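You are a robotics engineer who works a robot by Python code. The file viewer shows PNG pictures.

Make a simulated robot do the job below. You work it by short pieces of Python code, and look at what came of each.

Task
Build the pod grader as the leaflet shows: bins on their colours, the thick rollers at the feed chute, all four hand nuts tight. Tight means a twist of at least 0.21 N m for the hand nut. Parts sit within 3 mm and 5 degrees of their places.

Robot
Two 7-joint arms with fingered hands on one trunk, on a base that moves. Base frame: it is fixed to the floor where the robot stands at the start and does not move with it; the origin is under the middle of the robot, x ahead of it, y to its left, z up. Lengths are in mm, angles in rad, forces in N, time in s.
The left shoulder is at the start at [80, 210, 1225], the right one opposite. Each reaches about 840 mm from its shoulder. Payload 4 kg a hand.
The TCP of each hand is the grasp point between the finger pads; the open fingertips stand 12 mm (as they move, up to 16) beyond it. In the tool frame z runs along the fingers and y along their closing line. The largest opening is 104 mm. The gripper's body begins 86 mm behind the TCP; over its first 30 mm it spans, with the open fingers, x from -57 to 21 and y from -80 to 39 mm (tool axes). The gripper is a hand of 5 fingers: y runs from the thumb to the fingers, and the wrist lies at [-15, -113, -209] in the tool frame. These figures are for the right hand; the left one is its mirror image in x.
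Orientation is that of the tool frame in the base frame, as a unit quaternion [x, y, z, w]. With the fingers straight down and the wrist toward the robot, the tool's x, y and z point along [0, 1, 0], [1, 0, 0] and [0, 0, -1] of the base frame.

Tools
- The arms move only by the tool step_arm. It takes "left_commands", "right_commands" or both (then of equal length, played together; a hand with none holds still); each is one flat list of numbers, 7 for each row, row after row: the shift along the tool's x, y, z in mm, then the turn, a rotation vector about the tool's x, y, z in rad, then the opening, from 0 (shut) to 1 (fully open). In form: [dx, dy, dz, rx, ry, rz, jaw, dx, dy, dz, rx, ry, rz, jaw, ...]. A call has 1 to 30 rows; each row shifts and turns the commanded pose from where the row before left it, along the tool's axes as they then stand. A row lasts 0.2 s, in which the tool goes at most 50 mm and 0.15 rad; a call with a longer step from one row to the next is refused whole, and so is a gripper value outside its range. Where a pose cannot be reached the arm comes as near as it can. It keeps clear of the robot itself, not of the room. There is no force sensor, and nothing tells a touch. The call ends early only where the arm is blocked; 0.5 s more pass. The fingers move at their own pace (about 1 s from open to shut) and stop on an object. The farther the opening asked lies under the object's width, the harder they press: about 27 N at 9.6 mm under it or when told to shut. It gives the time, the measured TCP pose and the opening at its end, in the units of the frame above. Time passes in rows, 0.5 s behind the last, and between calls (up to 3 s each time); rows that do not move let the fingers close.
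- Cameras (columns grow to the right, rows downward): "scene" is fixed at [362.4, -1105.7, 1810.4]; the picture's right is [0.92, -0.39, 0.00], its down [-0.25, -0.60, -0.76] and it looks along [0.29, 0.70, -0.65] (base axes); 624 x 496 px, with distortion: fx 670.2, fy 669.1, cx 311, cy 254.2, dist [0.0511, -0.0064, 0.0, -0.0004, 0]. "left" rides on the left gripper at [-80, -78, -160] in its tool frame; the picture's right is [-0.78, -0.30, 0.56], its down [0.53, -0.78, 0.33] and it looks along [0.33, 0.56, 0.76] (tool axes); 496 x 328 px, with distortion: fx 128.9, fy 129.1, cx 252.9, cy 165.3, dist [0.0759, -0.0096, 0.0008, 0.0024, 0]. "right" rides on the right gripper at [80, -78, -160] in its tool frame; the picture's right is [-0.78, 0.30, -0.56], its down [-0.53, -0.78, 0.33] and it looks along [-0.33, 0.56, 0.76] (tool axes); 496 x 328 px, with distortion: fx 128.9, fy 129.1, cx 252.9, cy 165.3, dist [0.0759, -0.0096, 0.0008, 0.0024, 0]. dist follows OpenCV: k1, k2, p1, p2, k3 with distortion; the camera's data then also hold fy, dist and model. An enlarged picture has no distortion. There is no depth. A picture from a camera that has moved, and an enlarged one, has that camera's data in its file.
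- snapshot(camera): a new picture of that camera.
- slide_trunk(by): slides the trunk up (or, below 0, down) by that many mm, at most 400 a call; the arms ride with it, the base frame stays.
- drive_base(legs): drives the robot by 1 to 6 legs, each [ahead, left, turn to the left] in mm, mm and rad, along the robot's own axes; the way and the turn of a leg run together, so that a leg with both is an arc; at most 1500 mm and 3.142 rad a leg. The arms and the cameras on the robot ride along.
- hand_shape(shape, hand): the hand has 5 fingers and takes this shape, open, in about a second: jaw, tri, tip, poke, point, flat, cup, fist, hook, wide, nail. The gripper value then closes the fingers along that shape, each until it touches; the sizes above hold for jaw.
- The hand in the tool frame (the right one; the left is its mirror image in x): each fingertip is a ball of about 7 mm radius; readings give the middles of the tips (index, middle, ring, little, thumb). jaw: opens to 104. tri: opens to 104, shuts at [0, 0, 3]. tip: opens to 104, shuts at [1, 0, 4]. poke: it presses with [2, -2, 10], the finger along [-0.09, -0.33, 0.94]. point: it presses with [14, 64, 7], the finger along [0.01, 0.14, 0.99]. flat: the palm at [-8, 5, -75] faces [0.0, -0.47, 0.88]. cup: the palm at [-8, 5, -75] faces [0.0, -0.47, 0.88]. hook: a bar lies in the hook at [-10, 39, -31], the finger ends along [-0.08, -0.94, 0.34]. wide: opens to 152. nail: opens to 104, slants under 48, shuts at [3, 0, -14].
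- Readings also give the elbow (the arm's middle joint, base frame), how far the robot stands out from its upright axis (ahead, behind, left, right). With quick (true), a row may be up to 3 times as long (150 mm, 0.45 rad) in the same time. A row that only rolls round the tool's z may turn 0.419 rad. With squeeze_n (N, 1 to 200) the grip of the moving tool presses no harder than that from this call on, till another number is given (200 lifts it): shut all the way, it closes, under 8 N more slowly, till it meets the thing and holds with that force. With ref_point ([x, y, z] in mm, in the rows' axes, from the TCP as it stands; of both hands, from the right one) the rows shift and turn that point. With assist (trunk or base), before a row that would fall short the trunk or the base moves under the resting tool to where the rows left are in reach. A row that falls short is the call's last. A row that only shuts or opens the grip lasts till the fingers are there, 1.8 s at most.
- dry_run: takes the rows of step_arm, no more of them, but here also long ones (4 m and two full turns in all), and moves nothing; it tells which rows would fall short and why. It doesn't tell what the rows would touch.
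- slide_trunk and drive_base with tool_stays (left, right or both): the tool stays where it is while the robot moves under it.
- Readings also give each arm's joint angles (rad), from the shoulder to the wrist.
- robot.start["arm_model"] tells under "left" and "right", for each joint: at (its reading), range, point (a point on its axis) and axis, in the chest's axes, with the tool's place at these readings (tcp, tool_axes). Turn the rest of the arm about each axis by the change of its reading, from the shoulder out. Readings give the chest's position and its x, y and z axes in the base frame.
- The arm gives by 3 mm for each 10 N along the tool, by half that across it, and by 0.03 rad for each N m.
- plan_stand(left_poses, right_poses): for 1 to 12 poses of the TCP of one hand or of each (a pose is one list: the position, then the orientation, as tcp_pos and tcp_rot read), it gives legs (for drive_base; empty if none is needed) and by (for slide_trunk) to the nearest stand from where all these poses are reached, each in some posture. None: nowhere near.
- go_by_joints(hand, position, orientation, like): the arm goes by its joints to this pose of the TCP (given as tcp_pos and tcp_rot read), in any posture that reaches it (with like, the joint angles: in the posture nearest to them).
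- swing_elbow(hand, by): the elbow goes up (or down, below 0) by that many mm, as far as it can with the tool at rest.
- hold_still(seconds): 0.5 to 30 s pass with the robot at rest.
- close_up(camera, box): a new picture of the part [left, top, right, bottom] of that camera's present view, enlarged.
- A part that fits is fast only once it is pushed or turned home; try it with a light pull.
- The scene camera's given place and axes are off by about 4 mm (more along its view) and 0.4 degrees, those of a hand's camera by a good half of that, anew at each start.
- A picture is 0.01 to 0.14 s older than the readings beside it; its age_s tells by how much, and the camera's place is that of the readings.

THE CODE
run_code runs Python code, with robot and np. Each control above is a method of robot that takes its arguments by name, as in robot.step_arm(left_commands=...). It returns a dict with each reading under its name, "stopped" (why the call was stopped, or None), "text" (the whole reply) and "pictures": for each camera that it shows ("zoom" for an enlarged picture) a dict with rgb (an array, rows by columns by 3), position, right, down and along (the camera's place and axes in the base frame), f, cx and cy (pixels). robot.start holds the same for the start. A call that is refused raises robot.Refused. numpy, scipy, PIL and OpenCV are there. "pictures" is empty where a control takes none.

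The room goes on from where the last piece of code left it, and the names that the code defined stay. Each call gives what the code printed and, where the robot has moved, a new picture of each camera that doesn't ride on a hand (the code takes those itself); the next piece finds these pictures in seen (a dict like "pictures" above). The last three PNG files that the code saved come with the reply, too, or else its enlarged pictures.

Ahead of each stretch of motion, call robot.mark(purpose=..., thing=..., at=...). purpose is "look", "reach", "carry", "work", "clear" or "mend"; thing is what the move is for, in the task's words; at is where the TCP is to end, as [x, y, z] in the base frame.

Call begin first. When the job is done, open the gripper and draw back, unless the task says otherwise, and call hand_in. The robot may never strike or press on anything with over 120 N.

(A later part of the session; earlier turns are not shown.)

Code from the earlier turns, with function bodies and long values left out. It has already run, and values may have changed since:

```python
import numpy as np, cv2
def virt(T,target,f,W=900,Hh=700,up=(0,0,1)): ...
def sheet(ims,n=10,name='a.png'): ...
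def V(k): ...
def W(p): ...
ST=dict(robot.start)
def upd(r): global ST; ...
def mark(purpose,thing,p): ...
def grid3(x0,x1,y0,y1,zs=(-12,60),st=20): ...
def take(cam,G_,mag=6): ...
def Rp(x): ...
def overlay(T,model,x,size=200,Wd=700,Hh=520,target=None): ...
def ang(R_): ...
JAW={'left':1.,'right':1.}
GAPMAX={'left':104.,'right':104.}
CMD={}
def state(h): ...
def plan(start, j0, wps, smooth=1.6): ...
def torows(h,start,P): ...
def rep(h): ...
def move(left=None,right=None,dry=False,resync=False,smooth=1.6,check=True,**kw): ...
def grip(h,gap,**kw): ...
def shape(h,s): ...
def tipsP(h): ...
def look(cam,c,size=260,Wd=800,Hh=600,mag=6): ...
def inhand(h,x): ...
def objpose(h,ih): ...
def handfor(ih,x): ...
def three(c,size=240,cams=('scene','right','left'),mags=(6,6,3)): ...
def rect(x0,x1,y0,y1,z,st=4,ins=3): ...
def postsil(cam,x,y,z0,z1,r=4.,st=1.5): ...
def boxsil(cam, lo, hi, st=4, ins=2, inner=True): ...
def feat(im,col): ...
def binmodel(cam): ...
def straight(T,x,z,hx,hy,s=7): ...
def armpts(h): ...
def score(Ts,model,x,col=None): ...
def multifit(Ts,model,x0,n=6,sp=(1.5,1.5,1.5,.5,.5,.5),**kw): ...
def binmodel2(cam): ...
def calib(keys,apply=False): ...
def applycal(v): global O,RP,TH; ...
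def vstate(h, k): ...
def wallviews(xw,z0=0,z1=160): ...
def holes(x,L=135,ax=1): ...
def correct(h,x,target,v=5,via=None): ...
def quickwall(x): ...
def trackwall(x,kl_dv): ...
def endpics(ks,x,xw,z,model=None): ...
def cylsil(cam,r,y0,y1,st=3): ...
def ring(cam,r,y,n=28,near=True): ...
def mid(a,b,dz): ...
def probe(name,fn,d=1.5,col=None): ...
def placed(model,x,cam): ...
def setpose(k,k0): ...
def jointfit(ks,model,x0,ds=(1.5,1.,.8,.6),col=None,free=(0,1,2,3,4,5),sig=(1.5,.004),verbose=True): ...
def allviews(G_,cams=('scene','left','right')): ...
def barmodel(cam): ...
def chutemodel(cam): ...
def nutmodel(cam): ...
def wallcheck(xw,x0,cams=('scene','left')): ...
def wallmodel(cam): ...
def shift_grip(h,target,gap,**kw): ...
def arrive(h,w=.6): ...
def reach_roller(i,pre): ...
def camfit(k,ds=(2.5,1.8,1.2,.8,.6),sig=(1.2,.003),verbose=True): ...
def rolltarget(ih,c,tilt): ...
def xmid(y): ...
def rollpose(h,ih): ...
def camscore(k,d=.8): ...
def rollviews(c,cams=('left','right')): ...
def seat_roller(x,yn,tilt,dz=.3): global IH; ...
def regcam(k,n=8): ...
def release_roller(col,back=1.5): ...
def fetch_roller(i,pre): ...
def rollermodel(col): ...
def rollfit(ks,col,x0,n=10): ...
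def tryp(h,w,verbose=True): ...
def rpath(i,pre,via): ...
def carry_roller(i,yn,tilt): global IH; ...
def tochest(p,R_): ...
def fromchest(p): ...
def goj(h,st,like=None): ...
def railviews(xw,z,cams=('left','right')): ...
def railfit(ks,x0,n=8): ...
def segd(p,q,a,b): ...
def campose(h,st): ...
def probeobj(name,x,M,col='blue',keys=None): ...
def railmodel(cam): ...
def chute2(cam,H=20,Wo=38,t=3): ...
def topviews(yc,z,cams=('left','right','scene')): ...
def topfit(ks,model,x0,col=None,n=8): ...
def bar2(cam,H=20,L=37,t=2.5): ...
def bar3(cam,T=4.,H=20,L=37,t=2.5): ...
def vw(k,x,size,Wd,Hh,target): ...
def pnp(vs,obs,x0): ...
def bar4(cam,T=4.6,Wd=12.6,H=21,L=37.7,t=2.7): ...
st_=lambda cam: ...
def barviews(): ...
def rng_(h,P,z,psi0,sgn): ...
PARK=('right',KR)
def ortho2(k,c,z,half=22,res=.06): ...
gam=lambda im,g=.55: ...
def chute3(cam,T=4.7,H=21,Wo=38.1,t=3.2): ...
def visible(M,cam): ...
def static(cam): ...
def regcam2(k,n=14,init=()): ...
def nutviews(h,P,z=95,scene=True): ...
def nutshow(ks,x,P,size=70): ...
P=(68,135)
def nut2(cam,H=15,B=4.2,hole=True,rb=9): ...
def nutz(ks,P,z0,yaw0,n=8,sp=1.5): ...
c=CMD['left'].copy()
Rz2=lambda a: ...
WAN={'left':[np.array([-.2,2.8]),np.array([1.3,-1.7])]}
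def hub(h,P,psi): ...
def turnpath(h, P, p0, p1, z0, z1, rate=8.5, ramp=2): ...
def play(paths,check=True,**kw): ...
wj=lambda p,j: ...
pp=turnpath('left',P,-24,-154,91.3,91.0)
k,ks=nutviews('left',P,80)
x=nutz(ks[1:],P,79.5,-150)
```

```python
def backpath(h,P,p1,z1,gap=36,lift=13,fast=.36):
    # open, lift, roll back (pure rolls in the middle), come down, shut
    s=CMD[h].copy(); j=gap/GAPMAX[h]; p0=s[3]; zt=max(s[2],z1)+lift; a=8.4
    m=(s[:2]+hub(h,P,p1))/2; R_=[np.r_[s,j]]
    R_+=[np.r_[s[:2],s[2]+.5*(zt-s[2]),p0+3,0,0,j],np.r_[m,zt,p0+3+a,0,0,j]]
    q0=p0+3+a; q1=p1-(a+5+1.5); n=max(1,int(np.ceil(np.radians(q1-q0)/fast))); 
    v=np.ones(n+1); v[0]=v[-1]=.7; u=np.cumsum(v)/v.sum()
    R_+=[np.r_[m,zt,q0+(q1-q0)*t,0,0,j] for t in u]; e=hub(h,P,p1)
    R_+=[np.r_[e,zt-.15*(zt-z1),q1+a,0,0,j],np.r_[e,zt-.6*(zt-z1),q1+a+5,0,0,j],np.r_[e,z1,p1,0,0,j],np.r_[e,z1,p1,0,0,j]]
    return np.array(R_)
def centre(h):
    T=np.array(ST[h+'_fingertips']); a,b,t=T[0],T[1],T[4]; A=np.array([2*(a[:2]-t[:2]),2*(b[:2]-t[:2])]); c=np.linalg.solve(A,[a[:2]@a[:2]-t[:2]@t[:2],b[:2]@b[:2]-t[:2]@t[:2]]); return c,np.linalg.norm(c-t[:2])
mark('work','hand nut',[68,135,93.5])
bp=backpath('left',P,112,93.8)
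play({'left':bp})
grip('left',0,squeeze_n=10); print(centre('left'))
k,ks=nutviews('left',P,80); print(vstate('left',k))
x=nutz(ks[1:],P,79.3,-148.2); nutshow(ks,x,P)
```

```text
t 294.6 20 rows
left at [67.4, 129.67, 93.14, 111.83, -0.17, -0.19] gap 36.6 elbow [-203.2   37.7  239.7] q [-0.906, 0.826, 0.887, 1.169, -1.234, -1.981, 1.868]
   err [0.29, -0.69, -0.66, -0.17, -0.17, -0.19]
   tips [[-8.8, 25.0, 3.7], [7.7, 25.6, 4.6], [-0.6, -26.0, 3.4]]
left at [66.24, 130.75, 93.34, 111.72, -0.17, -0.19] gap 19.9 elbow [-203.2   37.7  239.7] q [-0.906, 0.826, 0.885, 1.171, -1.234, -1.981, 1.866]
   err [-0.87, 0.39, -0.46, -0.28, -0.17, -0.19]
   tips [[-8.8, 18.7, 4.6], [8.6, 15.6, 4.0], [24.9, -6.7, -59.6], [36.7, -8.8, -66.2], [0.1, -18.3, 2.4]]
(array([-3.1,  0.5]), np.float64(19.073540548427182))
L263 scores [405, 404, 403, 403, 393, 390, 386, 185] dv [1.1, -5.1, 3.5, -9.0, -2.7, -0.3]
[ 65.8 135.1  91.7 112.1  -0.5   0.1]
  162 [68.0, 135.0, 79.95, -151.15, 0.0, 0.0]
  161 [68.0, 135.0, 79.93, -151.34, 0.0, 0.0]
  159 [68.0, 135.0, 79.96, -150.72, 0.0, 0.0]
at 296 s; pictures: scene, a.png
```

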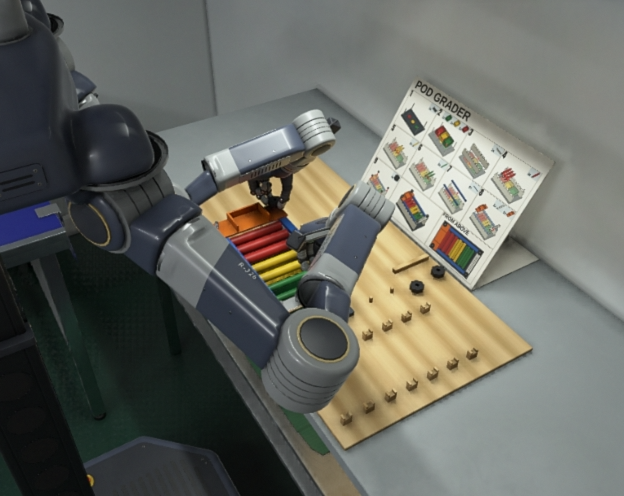

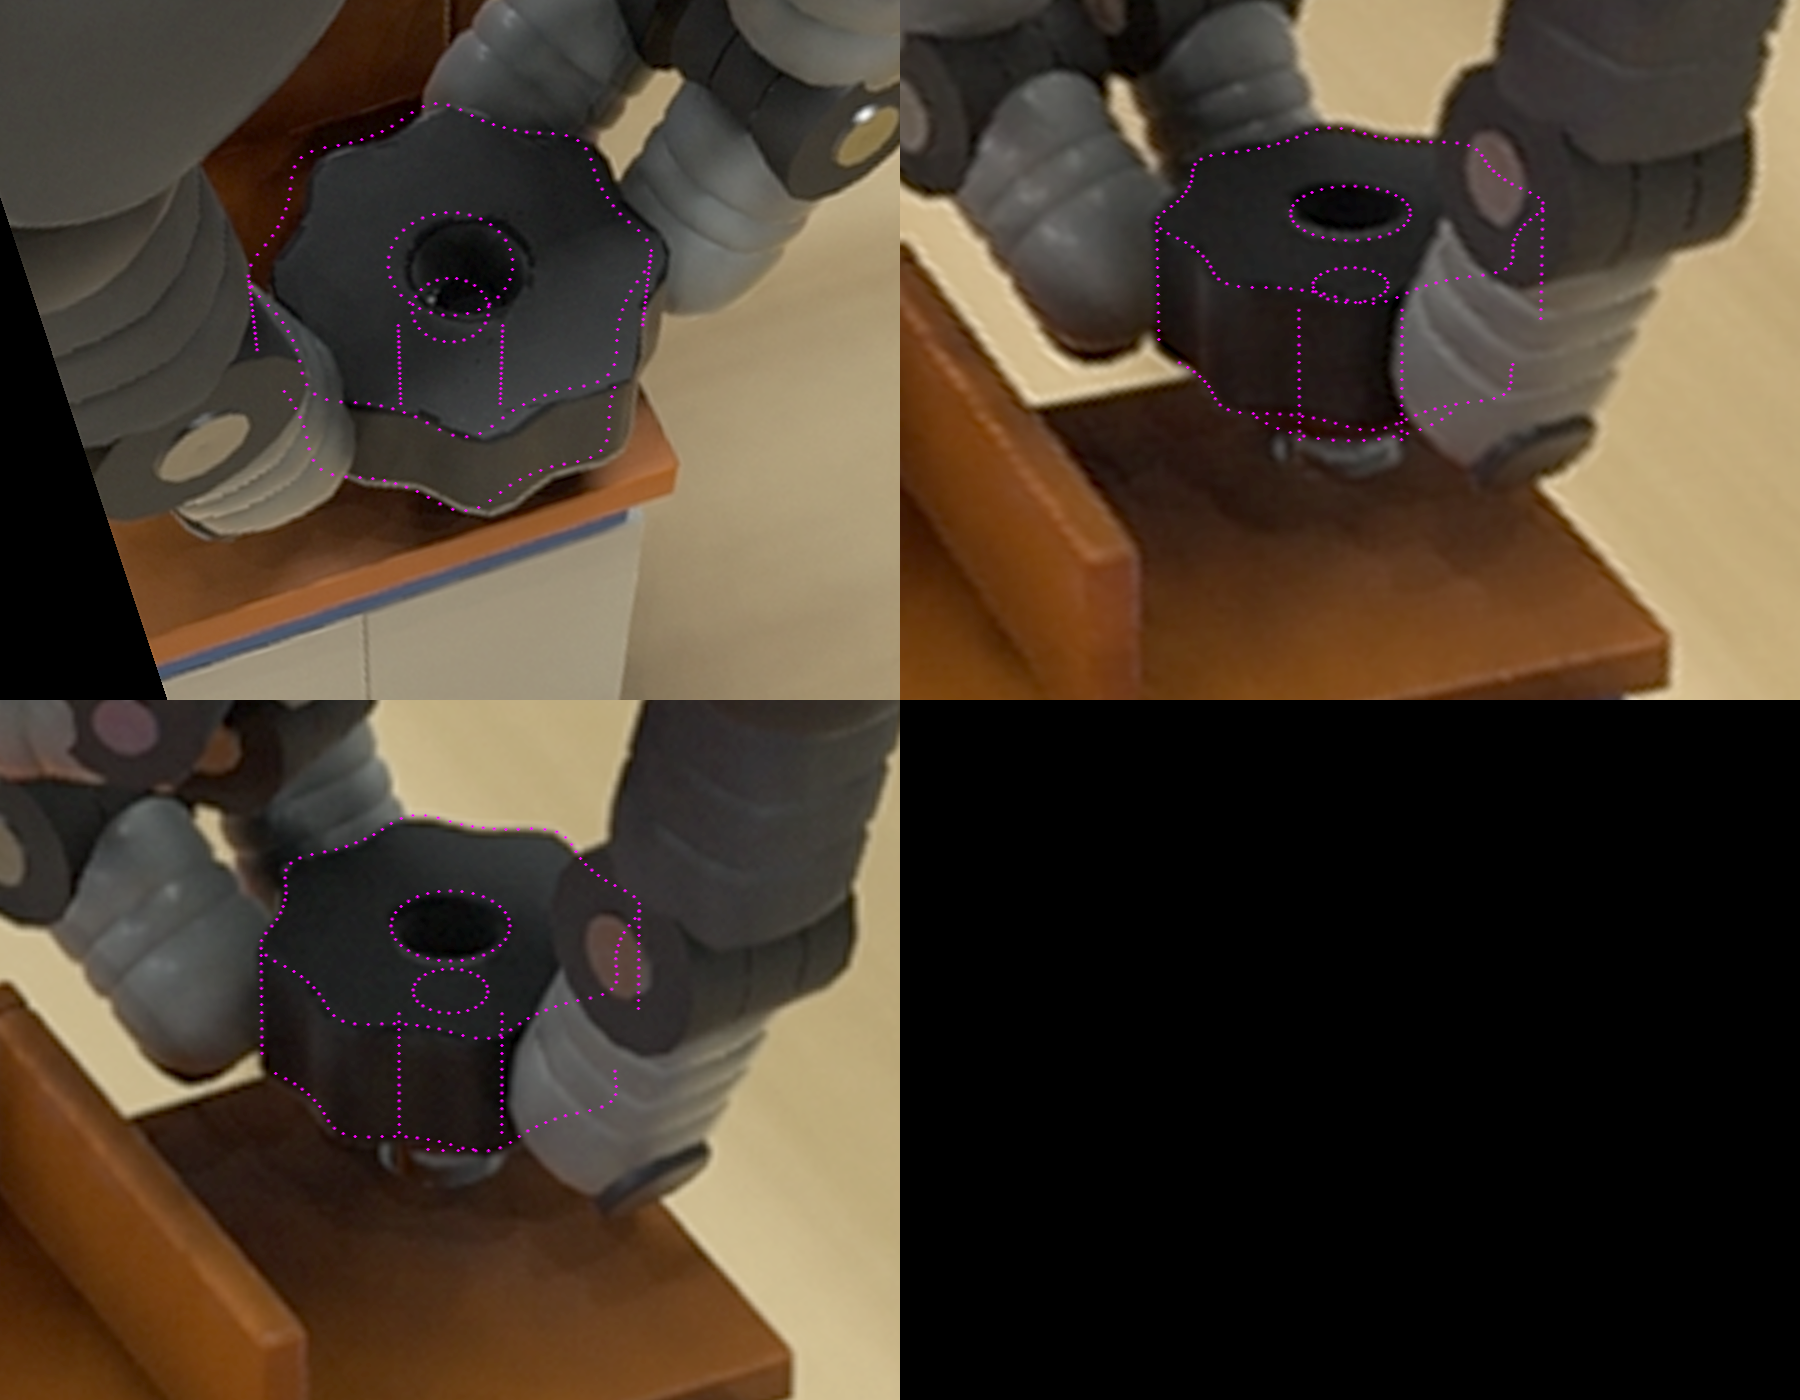

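```python
pp=turnpath('left',P,112,-125,93.6,92.0)
play({'left':wj(pp,0)})
k,ks=nutviews('left',P,80); print(vstate('left',k),centre('left'))
x=nutz(ks[1:],P,78.7,-151-237); nutshow(ks,x,P)
```

```text
t 302.5 29 rows
left at [71.07, 134.08, 91.94, -125.12, 0.2, 0.16] gap 19.8 elbow [-140.6  269.7  217.9] q [0.243, 0.738, -0.433, 1.108, 0.937, -2.019, -1.819]
   err [0.73, 1.79, -0.06, -0.12, 0.2, 0.16]
   tips [[-8.6, 18.0, 3.2], [8.6, 15.6, 4.0], [0.5, -18.0, 2.6]]
L267 scores [975, 974, 973, 973, 816, 519] dv [3.6, -2.5, 0.8, -4.0, -4.2, -6.3]
[  68.   135.2   90.3 -124.6    0.3    0.2] (array([-2.3,  0.4]), np.float64(18.65552815372388))
  111 [68.0, 135.0, 76.76, -406.92, 0.0, 0.0]
  107 [68.0, 135.0, 76.18, -395.28, 0.0, 0.0]
  104 [68.0, 135.0, 78.24, -368.89, 0.0, 0.0]
at 302 s; pictures: scene, a.png
```

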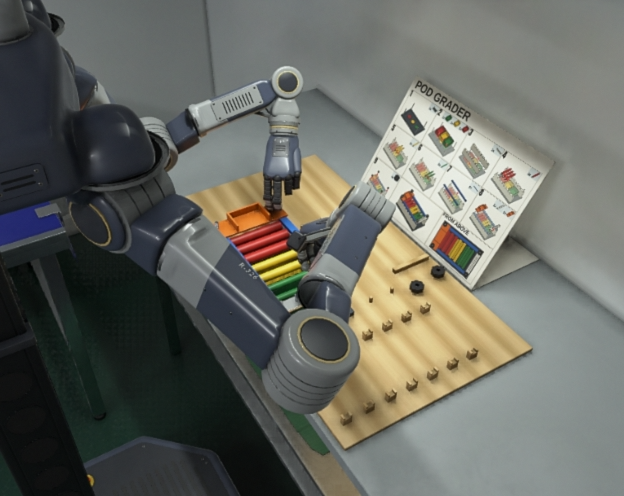

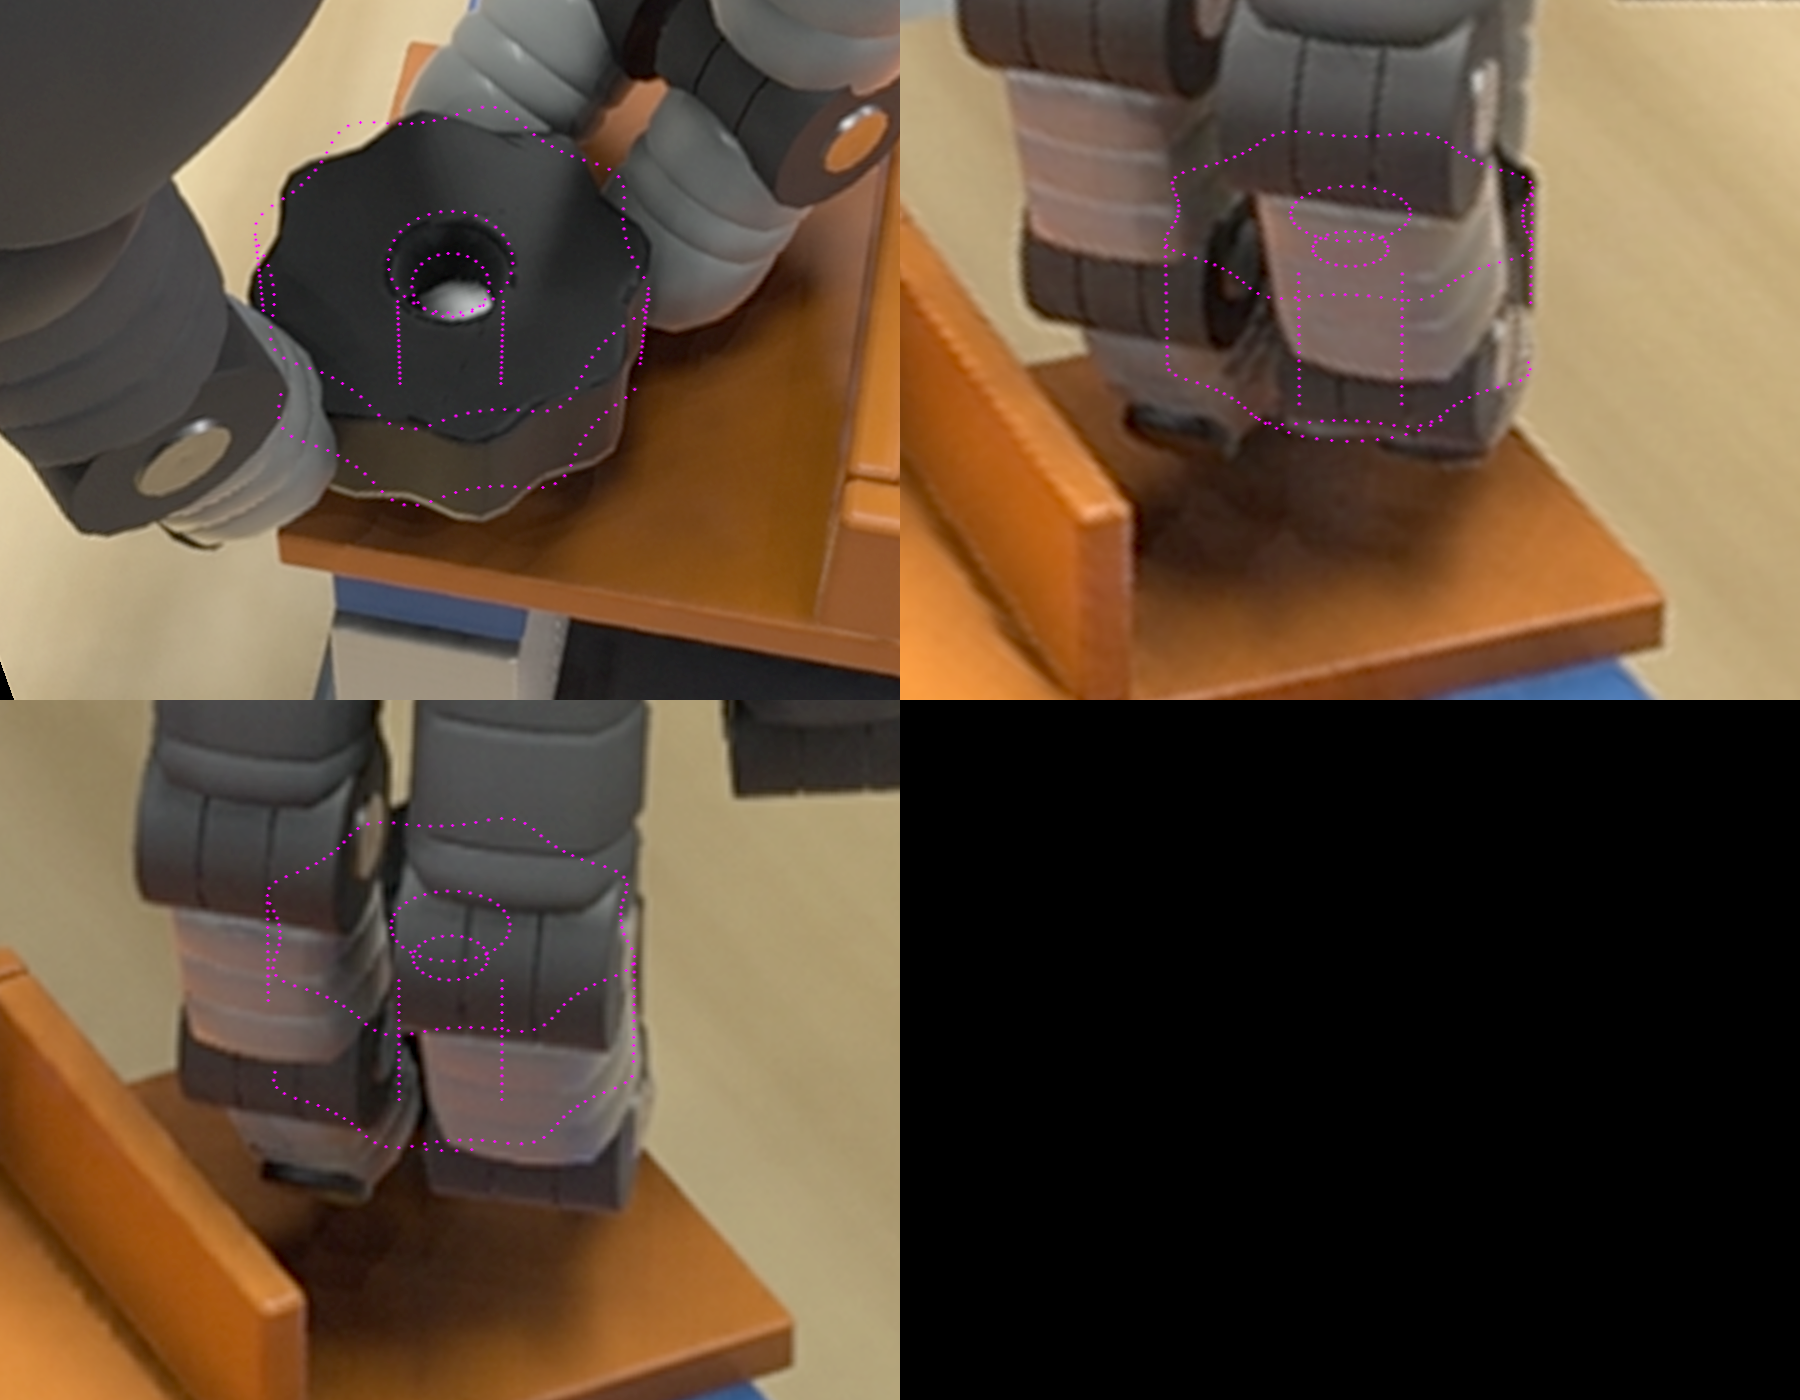

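```python
play({'left':backpath('left',P,112,93.6)})
k,ks=nutviews('left',P,80); print(vstate('left',k))
x=nutz(ks[1:],P,78.7,-151-237); x2=multifit([V(q) for q in ks[1:]],nut2,x,ds=(1.2,.8),n=5,sp=(.6,.6,.5,2,1,1)); nutshow(ks,x,P)
```

```text
t 307.8 19 rows
left at [67.64, 129.94, 91.24, 111.97, -0.25, -0.05] gap 36.8 elbow [-198.6   41.9  234.9] q [-0.885, 0.815, 0.848, 1.161, -1.203, -1.993, 1.878]
   err [0.53, -0.42, -2.36, -0.03, -0.25, -0.05]
   tips [[-9.2, 24.6, 4.5], [8.8, 25.5, 2.8], [-0.1, -26.2, 2.9]]
L271 scores [379, 377, 377, 376, 353, 159] dv [0.1, -0.3, -0.2, 4.9, -2.2, -0.4]
[ 67.6 131.   91.8 111.9   0.   -0.1]
  213 [68.0, 135.0, 78.93, -386.49, 0.0, 0.0]
  210 [68.0, 135.0, 78.96, -385.8, 0.0, 0.0]
  210 [68.0, 135.0, 78.97, -386.22, 0.0, 0.0]
  269 [66.16, 131.56, 81.73, -386.16, -0.75, 0.28]
  267 [66.18, 131.65, 81.66, -386.3, -0.58, 0.37]
  265 [66.15, 131.69, 81.65, -386.32, -0.17, 0.28]
at 308 s; pictures: scene, a.png
```

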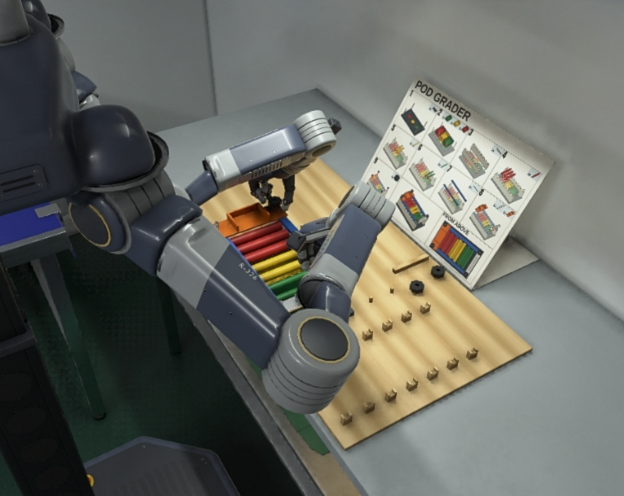

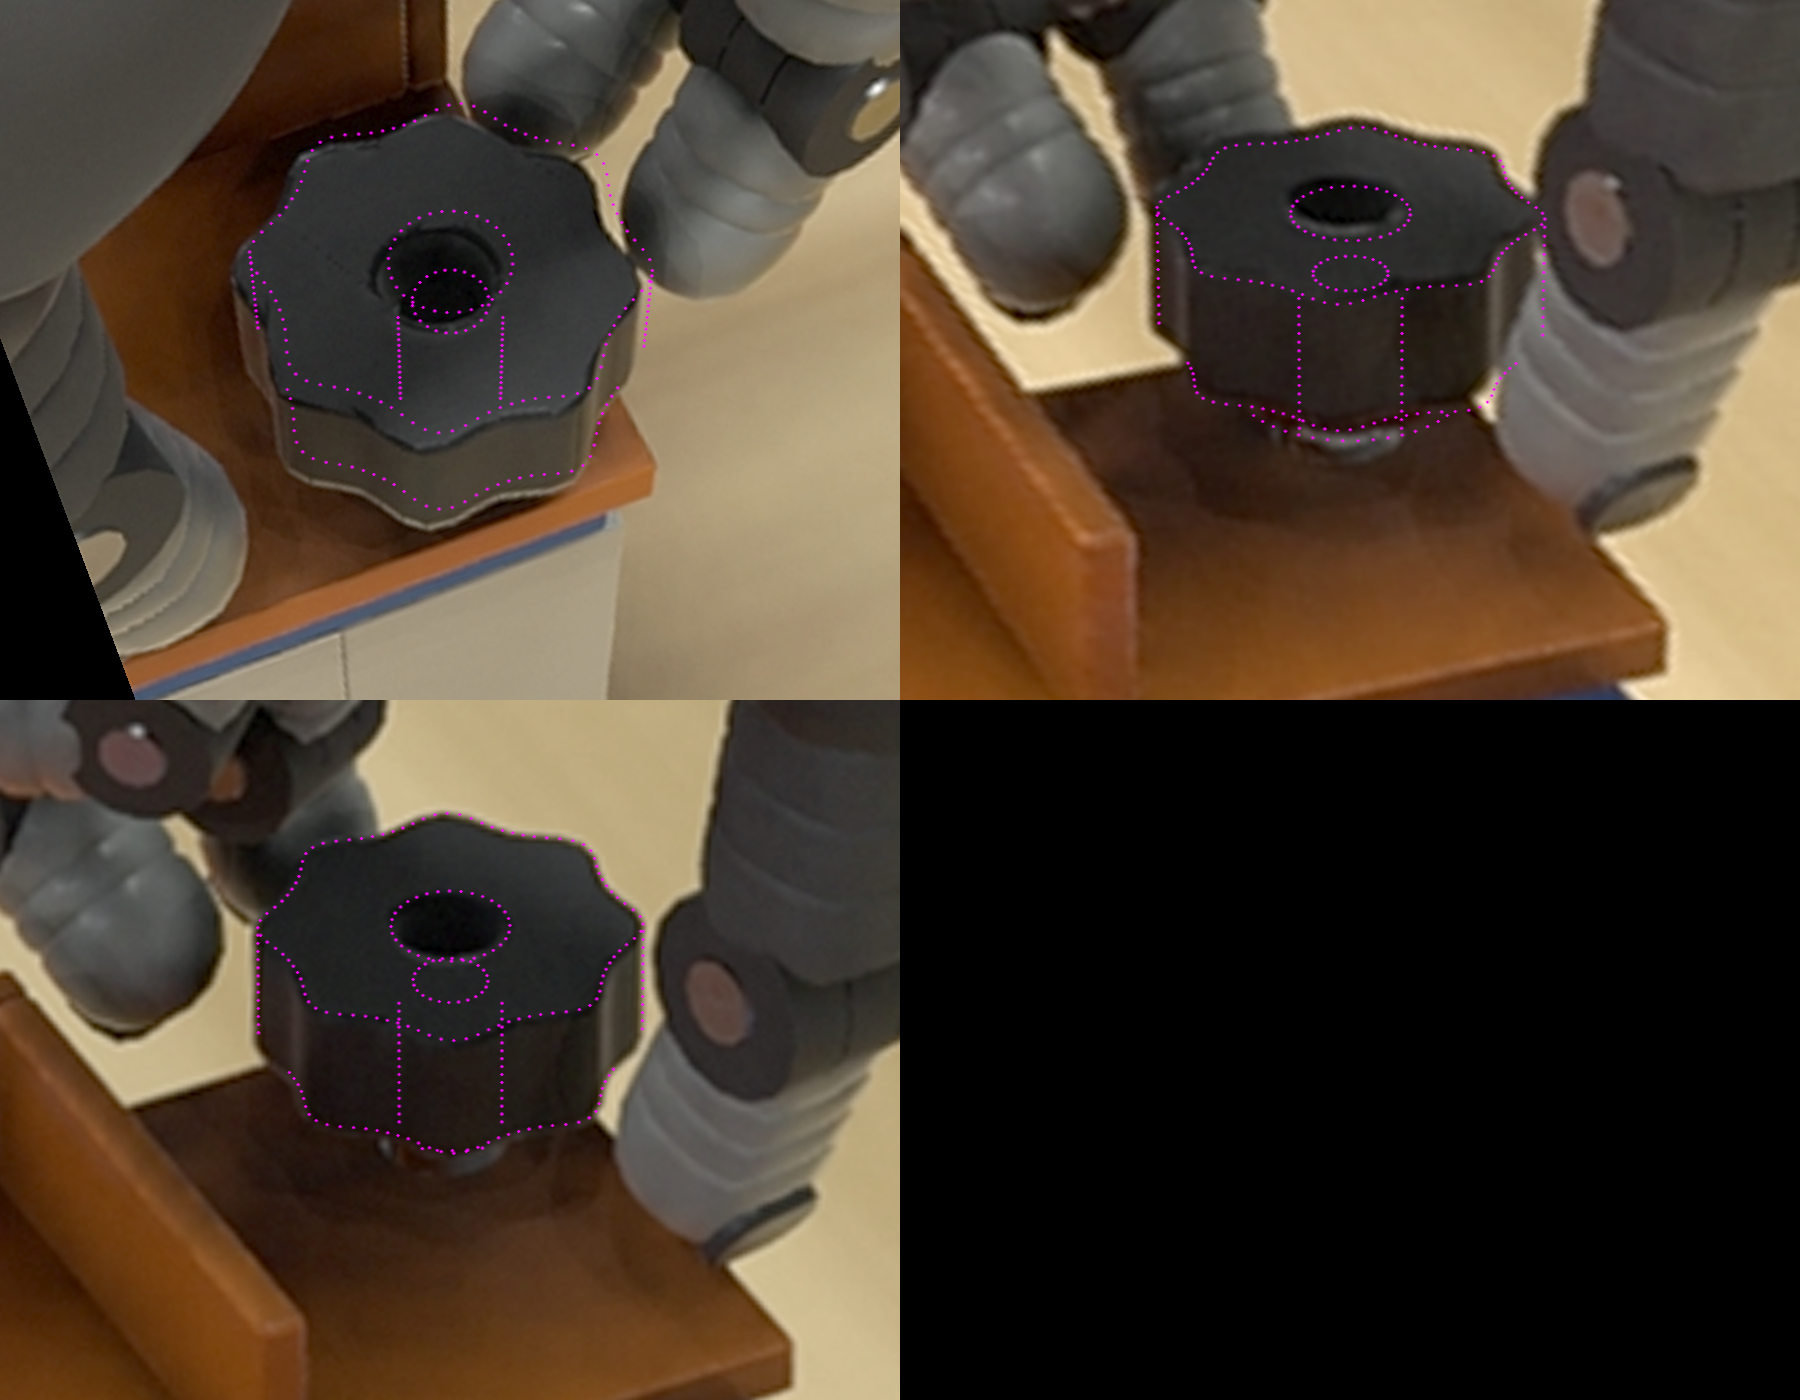

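```python
def snapnut(P,z0,yaw0,cams=('scene',)):
    Gn=grid3(P[0]-30,P[0]+30,P[1]-30,P[1]+30,(70,z0,z0+25),10); ks=[]
    for c_ in cams:
        b=take(c_,Gn,6); ks.append(b)
        if c_!='scene': setpose(b,PARK[1])
    x=nutz(ks,P,z0,yaw0,n=6,sp=.5); x[3]=yaw0+(x[3]-yaw0+22.5)%45-22.5
    return ks,x
def stroke(h,P,p1,dz,sq=10,rate=8.5):
    s=CMD[h]; pp=wj(turnpath(h,P,s[3],p1,s[2],s[2]+dz,rate),0)
    play({h:np.vstack([np.r_[s,0],pp])},squeeze_n=sq)
ims=[]
for i,zn in enumerate((93.6,93.4,92.8)):
    stroke('left',P,-125,-1.0)
    play({'left':backpath('left',P,112,zn)})
    z_=x[2]; ks,x=snapnut(P,x[2]-1,x[3]-236); print('nut',x)
    ims.append(gam(overlay(V(ks[0]),nut2,x,70,600,470,target=[*P,82]),.7))
    if abs(z_-x[2]-1)>.45: break
sheet(ims,3)
```

```text
t 315.1 30 rows
left at [69.98, 134.24, 91.94, -124.65, -0.14, 0.09] gap 21.6 elbow [-139.4  266.5  218.1] q [0.237, 0.74, -0.426, 1.108, 0.93, -2.019, -1.81]
   err [-0.35, 1.95, -0.66, 0.35, -0.14, 0.09]
   tips [[-9.5, 18.5, 3.7], [9.1, 17.2, 2.5], [1.6, -17.7, 2.9]]
t 321.2 19 rows
left at [67.94, 131.31, 91.64, 112.08, -0.17, -0.19] gap 35.8 elbow [-203.3   44.8  236.5] q [-0.888, 0.819, 0.859, 1.166, -1.211, -1.99, 1.876]
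   err [0.83, 0.95, -1.96, 0.08, -0.17, -0.19]
   tips [[-9.5, 25.2, 3.8], [9.5, 24.5, 4.3], [1.1, -26.0, 3.0]]
  118 [68.0, 135.0, 78.08, -614.83, 0.0, 0.0]
  117 [68.0, 135.0, 78.09, -615.09, 0.0, 0.0]
  117 [68.0, 135.0, 78.08, -615.32, 0.0, 0.0]
nut [  68.   135.    78.1 -614.8    0.     0. ]
t 328.1 30 rows
left at [70.17, 134.82, 92.84, -125.01, 0.12, 0.5] gap 21.9 elbow [-141.6  271.2  218.4] q [0.26, 0.744, -0.459, 1.112, 0.96, -2.009, -1.808]
   err [-0.17, 2.53, 0.24, -0.01, 0.12, 0.5]
   tips [[-10.3, 18.7, 3.7], [9.1, 18.2, 3.5], [-1.5, -18.7, 3.0]]
t 333.4 19 rows
left at [68.08, 132.3, 94.04, 112.08, -0.17, -0.19] gap 37.1 elbow [-200.7   42.2  237.1] q [-0.885, 0.817, 0.852, 1.164, -1.21, -1.993, 1.874]
   err [0.97, 1.94, 0.64, 0.08, -0.17, -0.19]
   tips [[-8.9, 25.2, 3.7], [8.3, 26.0, 3.2], [0.7, -25.9, 2.7]]
  130 [68.0, 135.0, 77.42, -846.11, 0.0, 0.0]
  130 [68.0, 135.0, 77.41, -846.23, 0.0, 0.0]
  129 [68.0, 135.0, 77.42, -845.71, 0.0, 0.0]
nut [  68.   135.    77.4 -846.1    0.     0. ]
t 340.6 30 rows
left at [68.81, 133.81, 92.54, -125.01, 0.36, -0.03] gap 20.0 elbow [-139.4  269.3  217.6] q [0.241, 0.744, -0.428, 1.105, 0.942, -2.025, -1.812]
   err [-1.53, 1.52, 0.14, -0.01, 0.36, -0.03]
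   tips [[-9.8, 17.2, 4.1], [7.1, 18.4, 3.8], [-0.9, -18.2, 2.7]]
t 346.1 19 rows
left at [68.31, 132.47, 94.34, 112.44, -0.14, -0.08] gap 35.2 elbow [-198.3   42.2  236.8] q [-0.883, 0.822, 0.853, 1.162, -1.213, -1.997, 1.874]
   err [1.2, 2.11, 1.54, 0.44, -0.14, -0.08]
   tips [[-7.8, 25.5, 3.6], [9.4, 26.3, 5.1], [1.2, -25.4, 3.1]]
  131 [68.0, 135.0, 76.48, -1079.29, 0.0, 0.0]
  130 [68.0, 135.0, 76.45, -1080.25, 0.0, 0.0]
  130 [68.0, 135.0, 76.48, -1079.45, 0.0, 0.0]
nut [   68.    135.     76.5 -1079.3     0.      0. ]
at 346 s; pictures: scene, a.png
```

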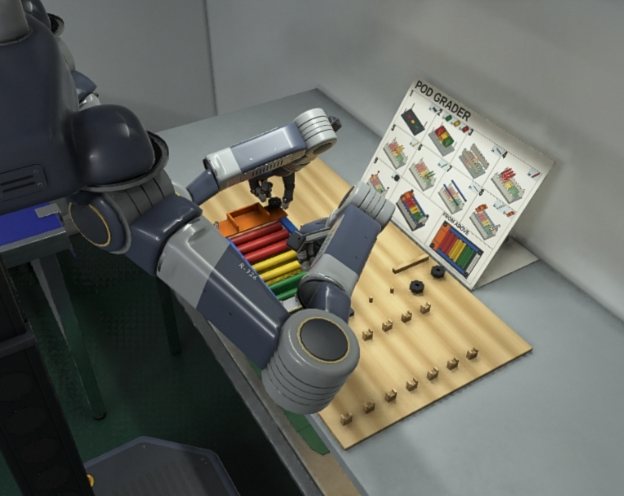

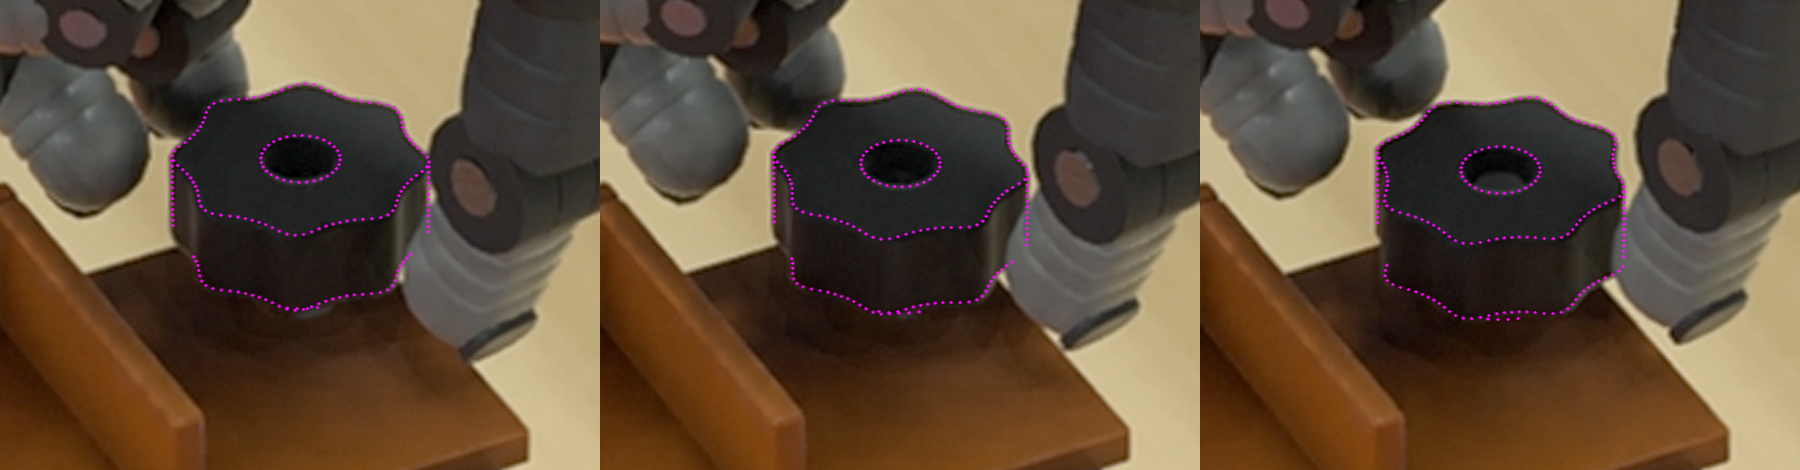

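```python
ims=[]
for i,zn in enumerate((92.2,91.4)):
    stroke('left',P,-125,-.8)
    if i==1: break
    play({'left':backpath('left',P,112,zn)})
    z_=x[2]; ks,x=snapnut(P,x[2]-.8,x[3]-231); print('nut',x)
    ims.append(gam(overlay(V(ks[0]),nut2,x,70,600,470,target=[*P,82]),.7))
    if abs(z_-x[2]-.8)>.4: break
k,ks=nutviews('left',P,76); print(vstate('left',k),centre('left'))
ims+=[gam(virt(V(q),W([*P,80]),600*np.linalg.norm(W([*P,80])-V(q)[0]['position'])/70,600,470)['rgb'],.7) for q in ks]
sheet(ims,2)
```

```text
t 353.2 30 rows
left at [71.48, 134.83, 92.74, -124.79, 0.01, 0.47] gap 23.6 elbow [-141.5  265.5  213.7] q [0.244, 0.74, -0.429, 1.117, 0.939, -2.019, -1.81]
   err [1.15, 2.54, 0.74, 0.21, 0.01, 0.47]
   tips [[-9.6, 20.8, 5.0], [9.5, 17.7, 3.1], [-0.1, -17.0, 2.9]]
t 358.5 19 rows
left at [70.19, 132.9, 94.54, 112.44, 0.11, -0.03] gap 35.5 elbow [-199.6   38.7  239.1] q [-0.878, 0.826, 0.852, 1.154, -1.216, -1.998, 1.876]
   err [3.08, 2.54, 2.34, 0.44, 0.11, -0.03]
   tips [[-9.2, 24.5, 4.0], [9.7, 25.1, 4.0], [0.6, -26.3, 2.7]]
  146 [68.0, 135.0, 75.79, -1316.27, 0.0, 0.0]
  145 [68.0, 135.0, 75.79, -1316.36, 0.0, 0.0]
  145 [68.0, 135.0, 75.79, -1316.33, 0.0, 0.0]
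nut [   68.    135.     75.8 -1316.3     0.      0. ]
t 365.6 30 rows
left at [72.43, 130.96, 99.54, -124.65, 0.43, 0.69] gap 15.2 elbow [-136.5  270.7  222.8] q [0.251, 0.757, -0.447, 1.11, 0.969, -2.018, -1.799]
   err [2.1, -1.33, 8.14, 0.35, 0.43, 0.69]
   tips [[-7.5, 15.2, 2.9], [9.2, 8.3, 1.4], [-2.1, -10.5, 1.2]]
L279 scores [970, 969, 969, 968, 772, 565] dv [2.2, -1.0, 0.5, -2.1, -2.1, -2.2]
[  71.   131.7   98.3 -124.4    0.4    0.7] (array([-2.9,  2.8]), np.float64(13.278489625661043))
at 366 s; pictures: scene, a.png
```

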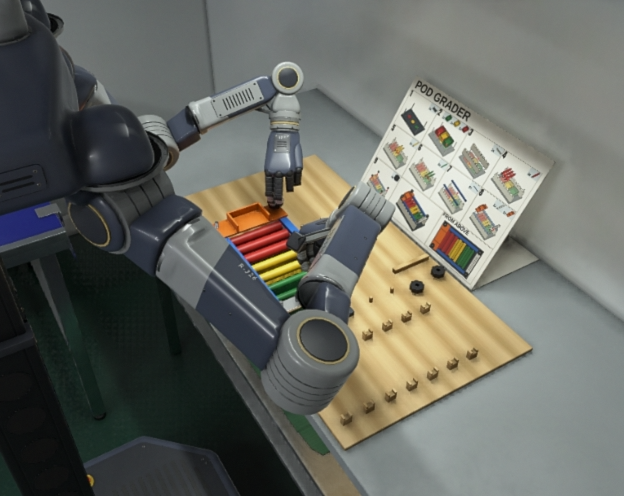

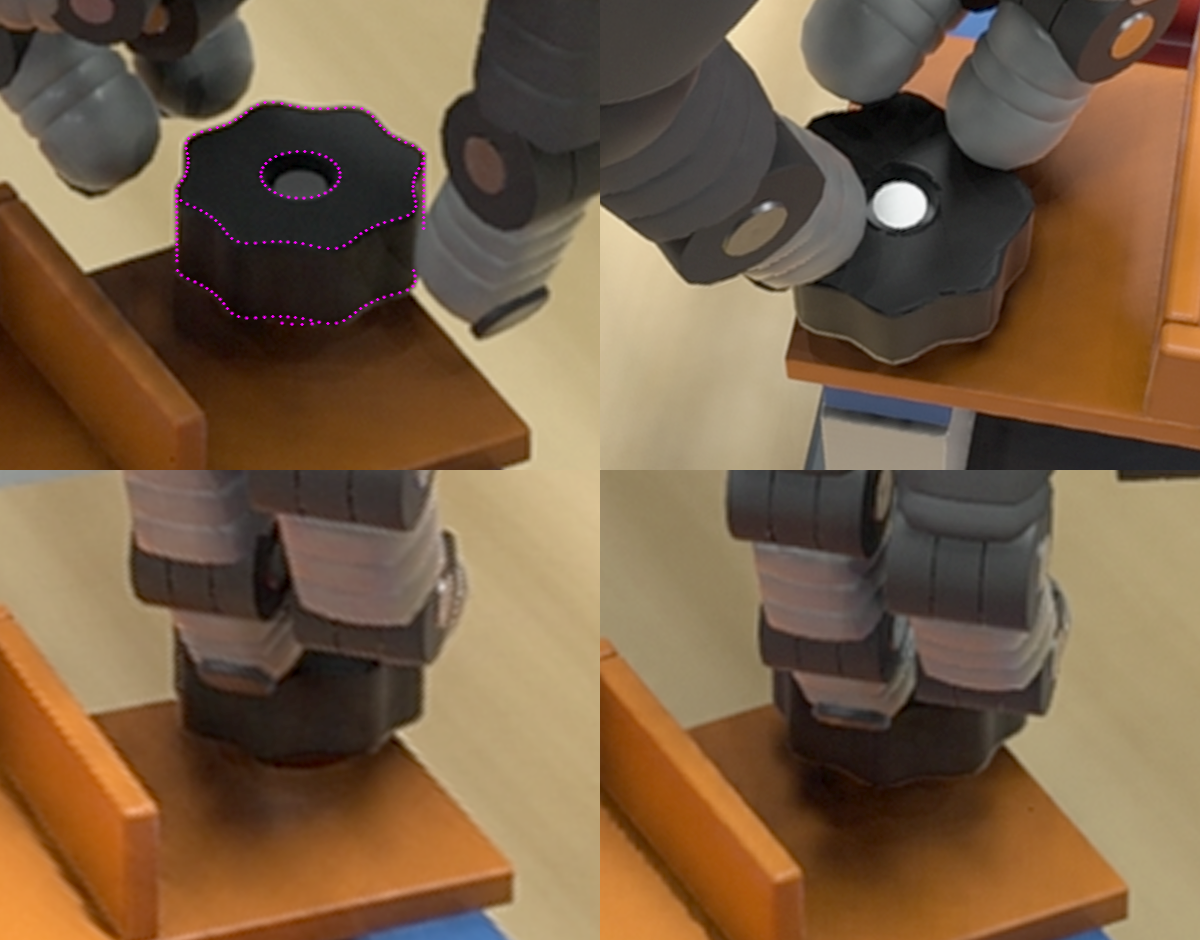

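```python
mark('mend','hand nut',[68,135,90])
CMD['left'][:3]+=[1.5,.5,2.0]
bp=backpath('left',P,112,91,lift=16); bp[0,2]+=7; bp[1,2]+=4
play({'left':bp})
k,ks=nutviews('left',P,76); print(vstate('left',k))
ks_,x=snapnut(P,x[2]-.4,x[3]-115); print('nut',x); nutshow(ks,x,P)
```

```text
t 370.4 19 rows
left at [67.53, 132.68, 91.84, 112.44, -0.25, -0.05] gap 36.1 elbow [-200.9   43.7  238.1] q [-0.885, 0.82, 0.86, 1.161, -1.211, -1.991, 1.876]
   err [0.42, 2.32, 0.84, 0.44, -0.25, -0.05]
   tips [[-9.3, 25.5, 3.6], [9.0, 24.9, 3.8], [0.6, -26.2, 2.3]]
L283 scores [393, 392, 391, 391, 374, 161] dv [-0.1, -0.4, -0.2, 3.1, -1.1, 1.9]
[ 67.5 133.5  92.5 112.3  -0.1   0. ]
  140 [68.0, 135.0, 75.5, -1432.64, 0.0, 0.0]
  140 [68.0, 135.0, 75.49, -1432.48, 0.0, 0.0]
  140 [68.0, 135.0, 75.5, -1432.68, 0.0, 0.0]
nut [   68.    135.     75.5 -1432.6     0.      0. ]
at 370 s; pictures: scene, a.png
```

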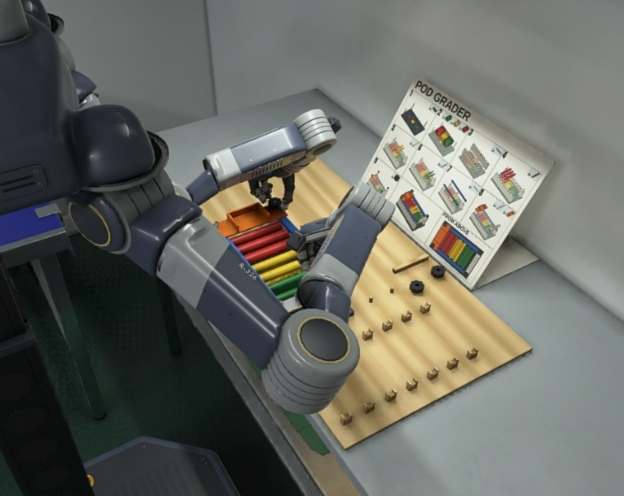

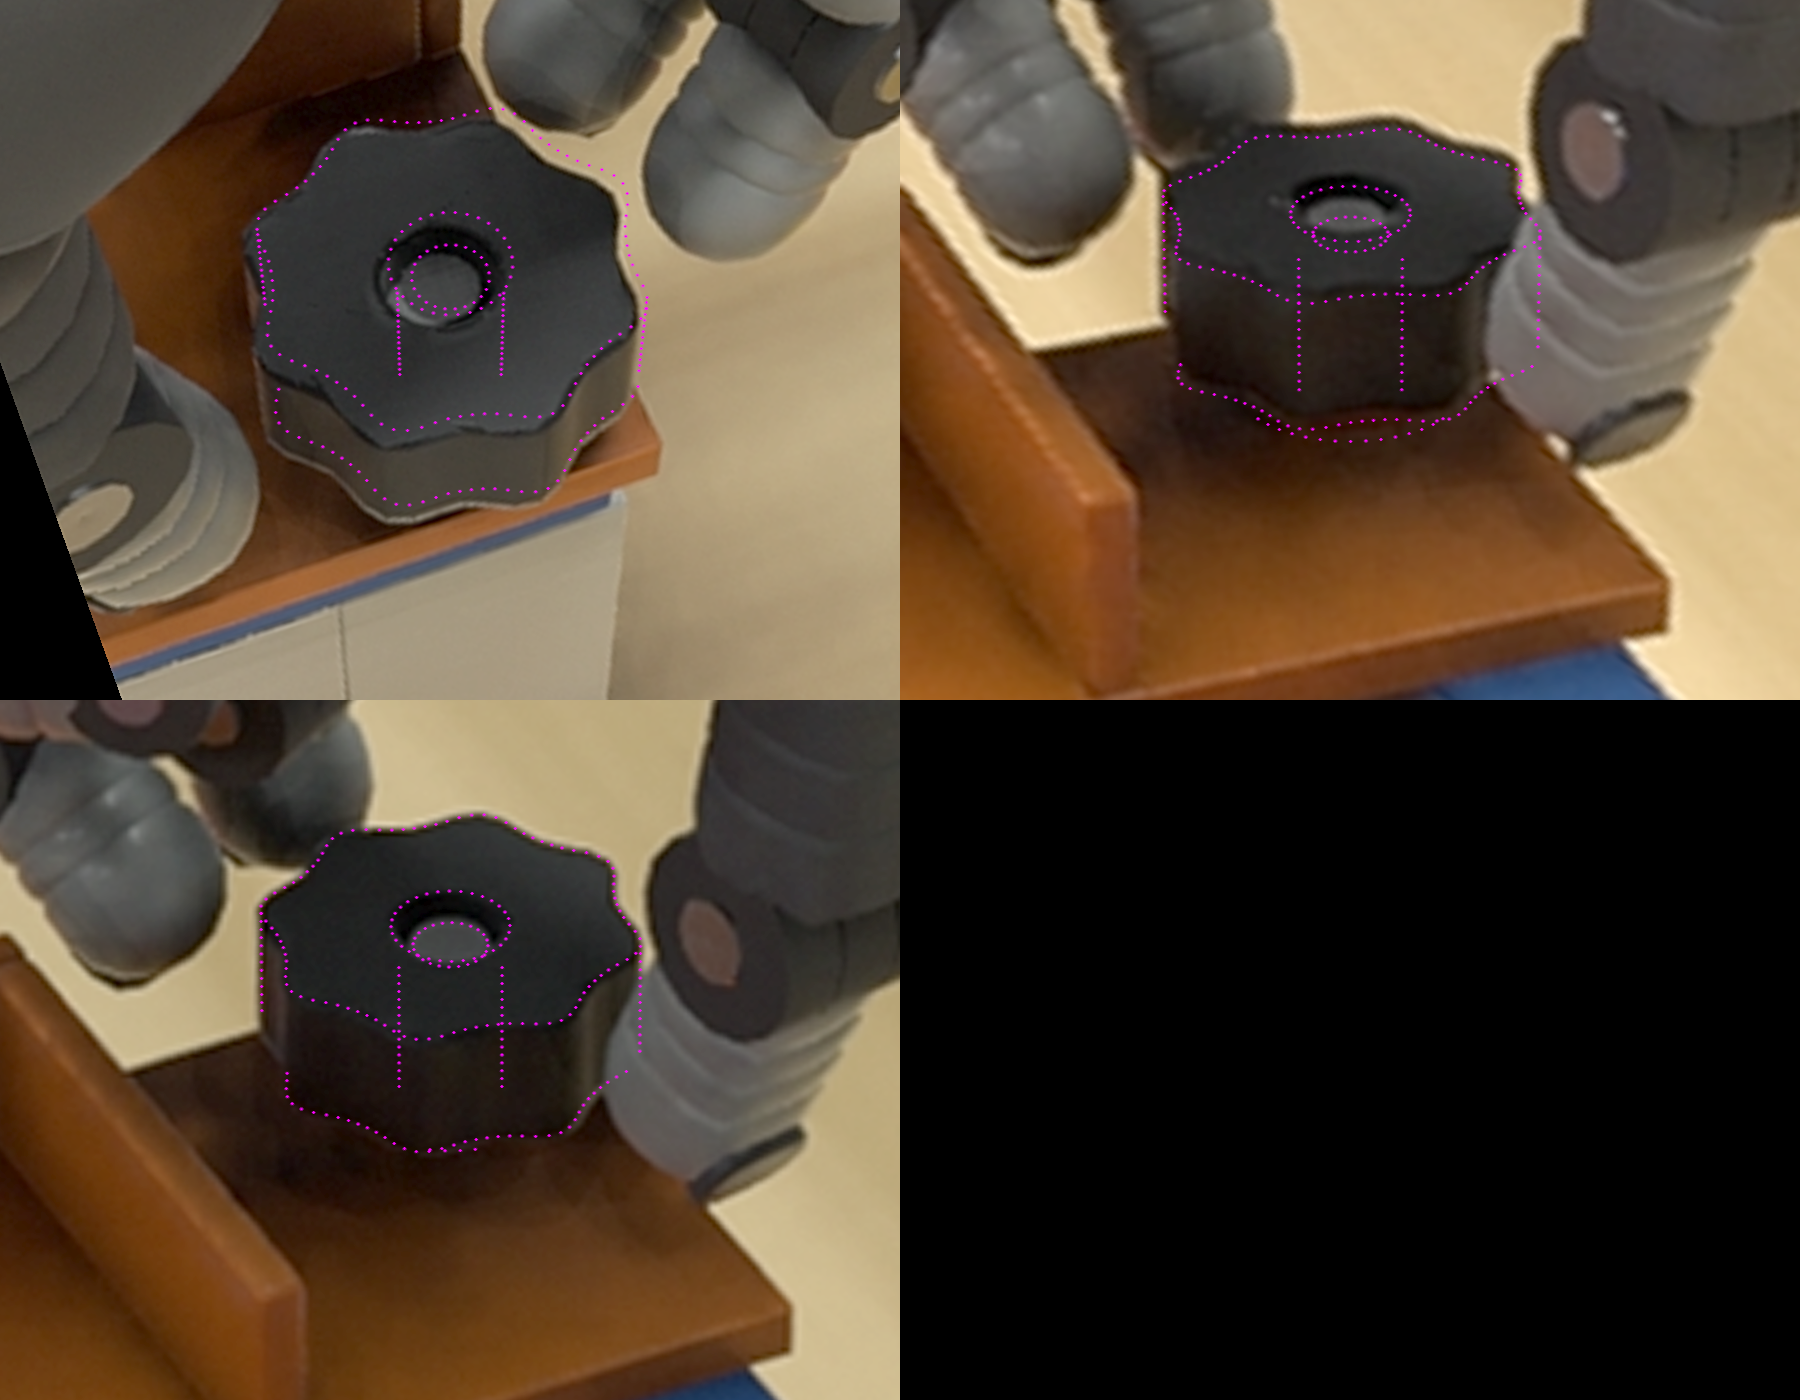

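```python
def sph(c,cam,r=7,n=40):
    d=cam-c; d/=np.linalg.norm(d); a=np.cross(d,[0,0,1.]); a/=np.linalg.norm(a); b=np.cross(d,a); th=np.linspace(0,2*np.pi,n,endpoint=False)[:,None]
    return np.c_[c+r*(np.cos(th)*a+np.sin(th)*b),-np.sin(th)*a+np.cos(th)*b]
tp=tipsP('left')[[0,1,4]]; print(tp)
m=lambda cam: np.vstack([sph(t,cam) for t in tp]+[placed(nut2,x,cam)])
sheet([gam(overlay(V(q),m,np.zeros(6),90,900,700,target=[*P,88]),.7) for q in ks],2)
```

```text
[[ 66.4 159.8  88.1]
 [ 49.7 152.2  87.9]
 [ 77.  108.2  89.6]]
at 370 s; pictures: a.png
```

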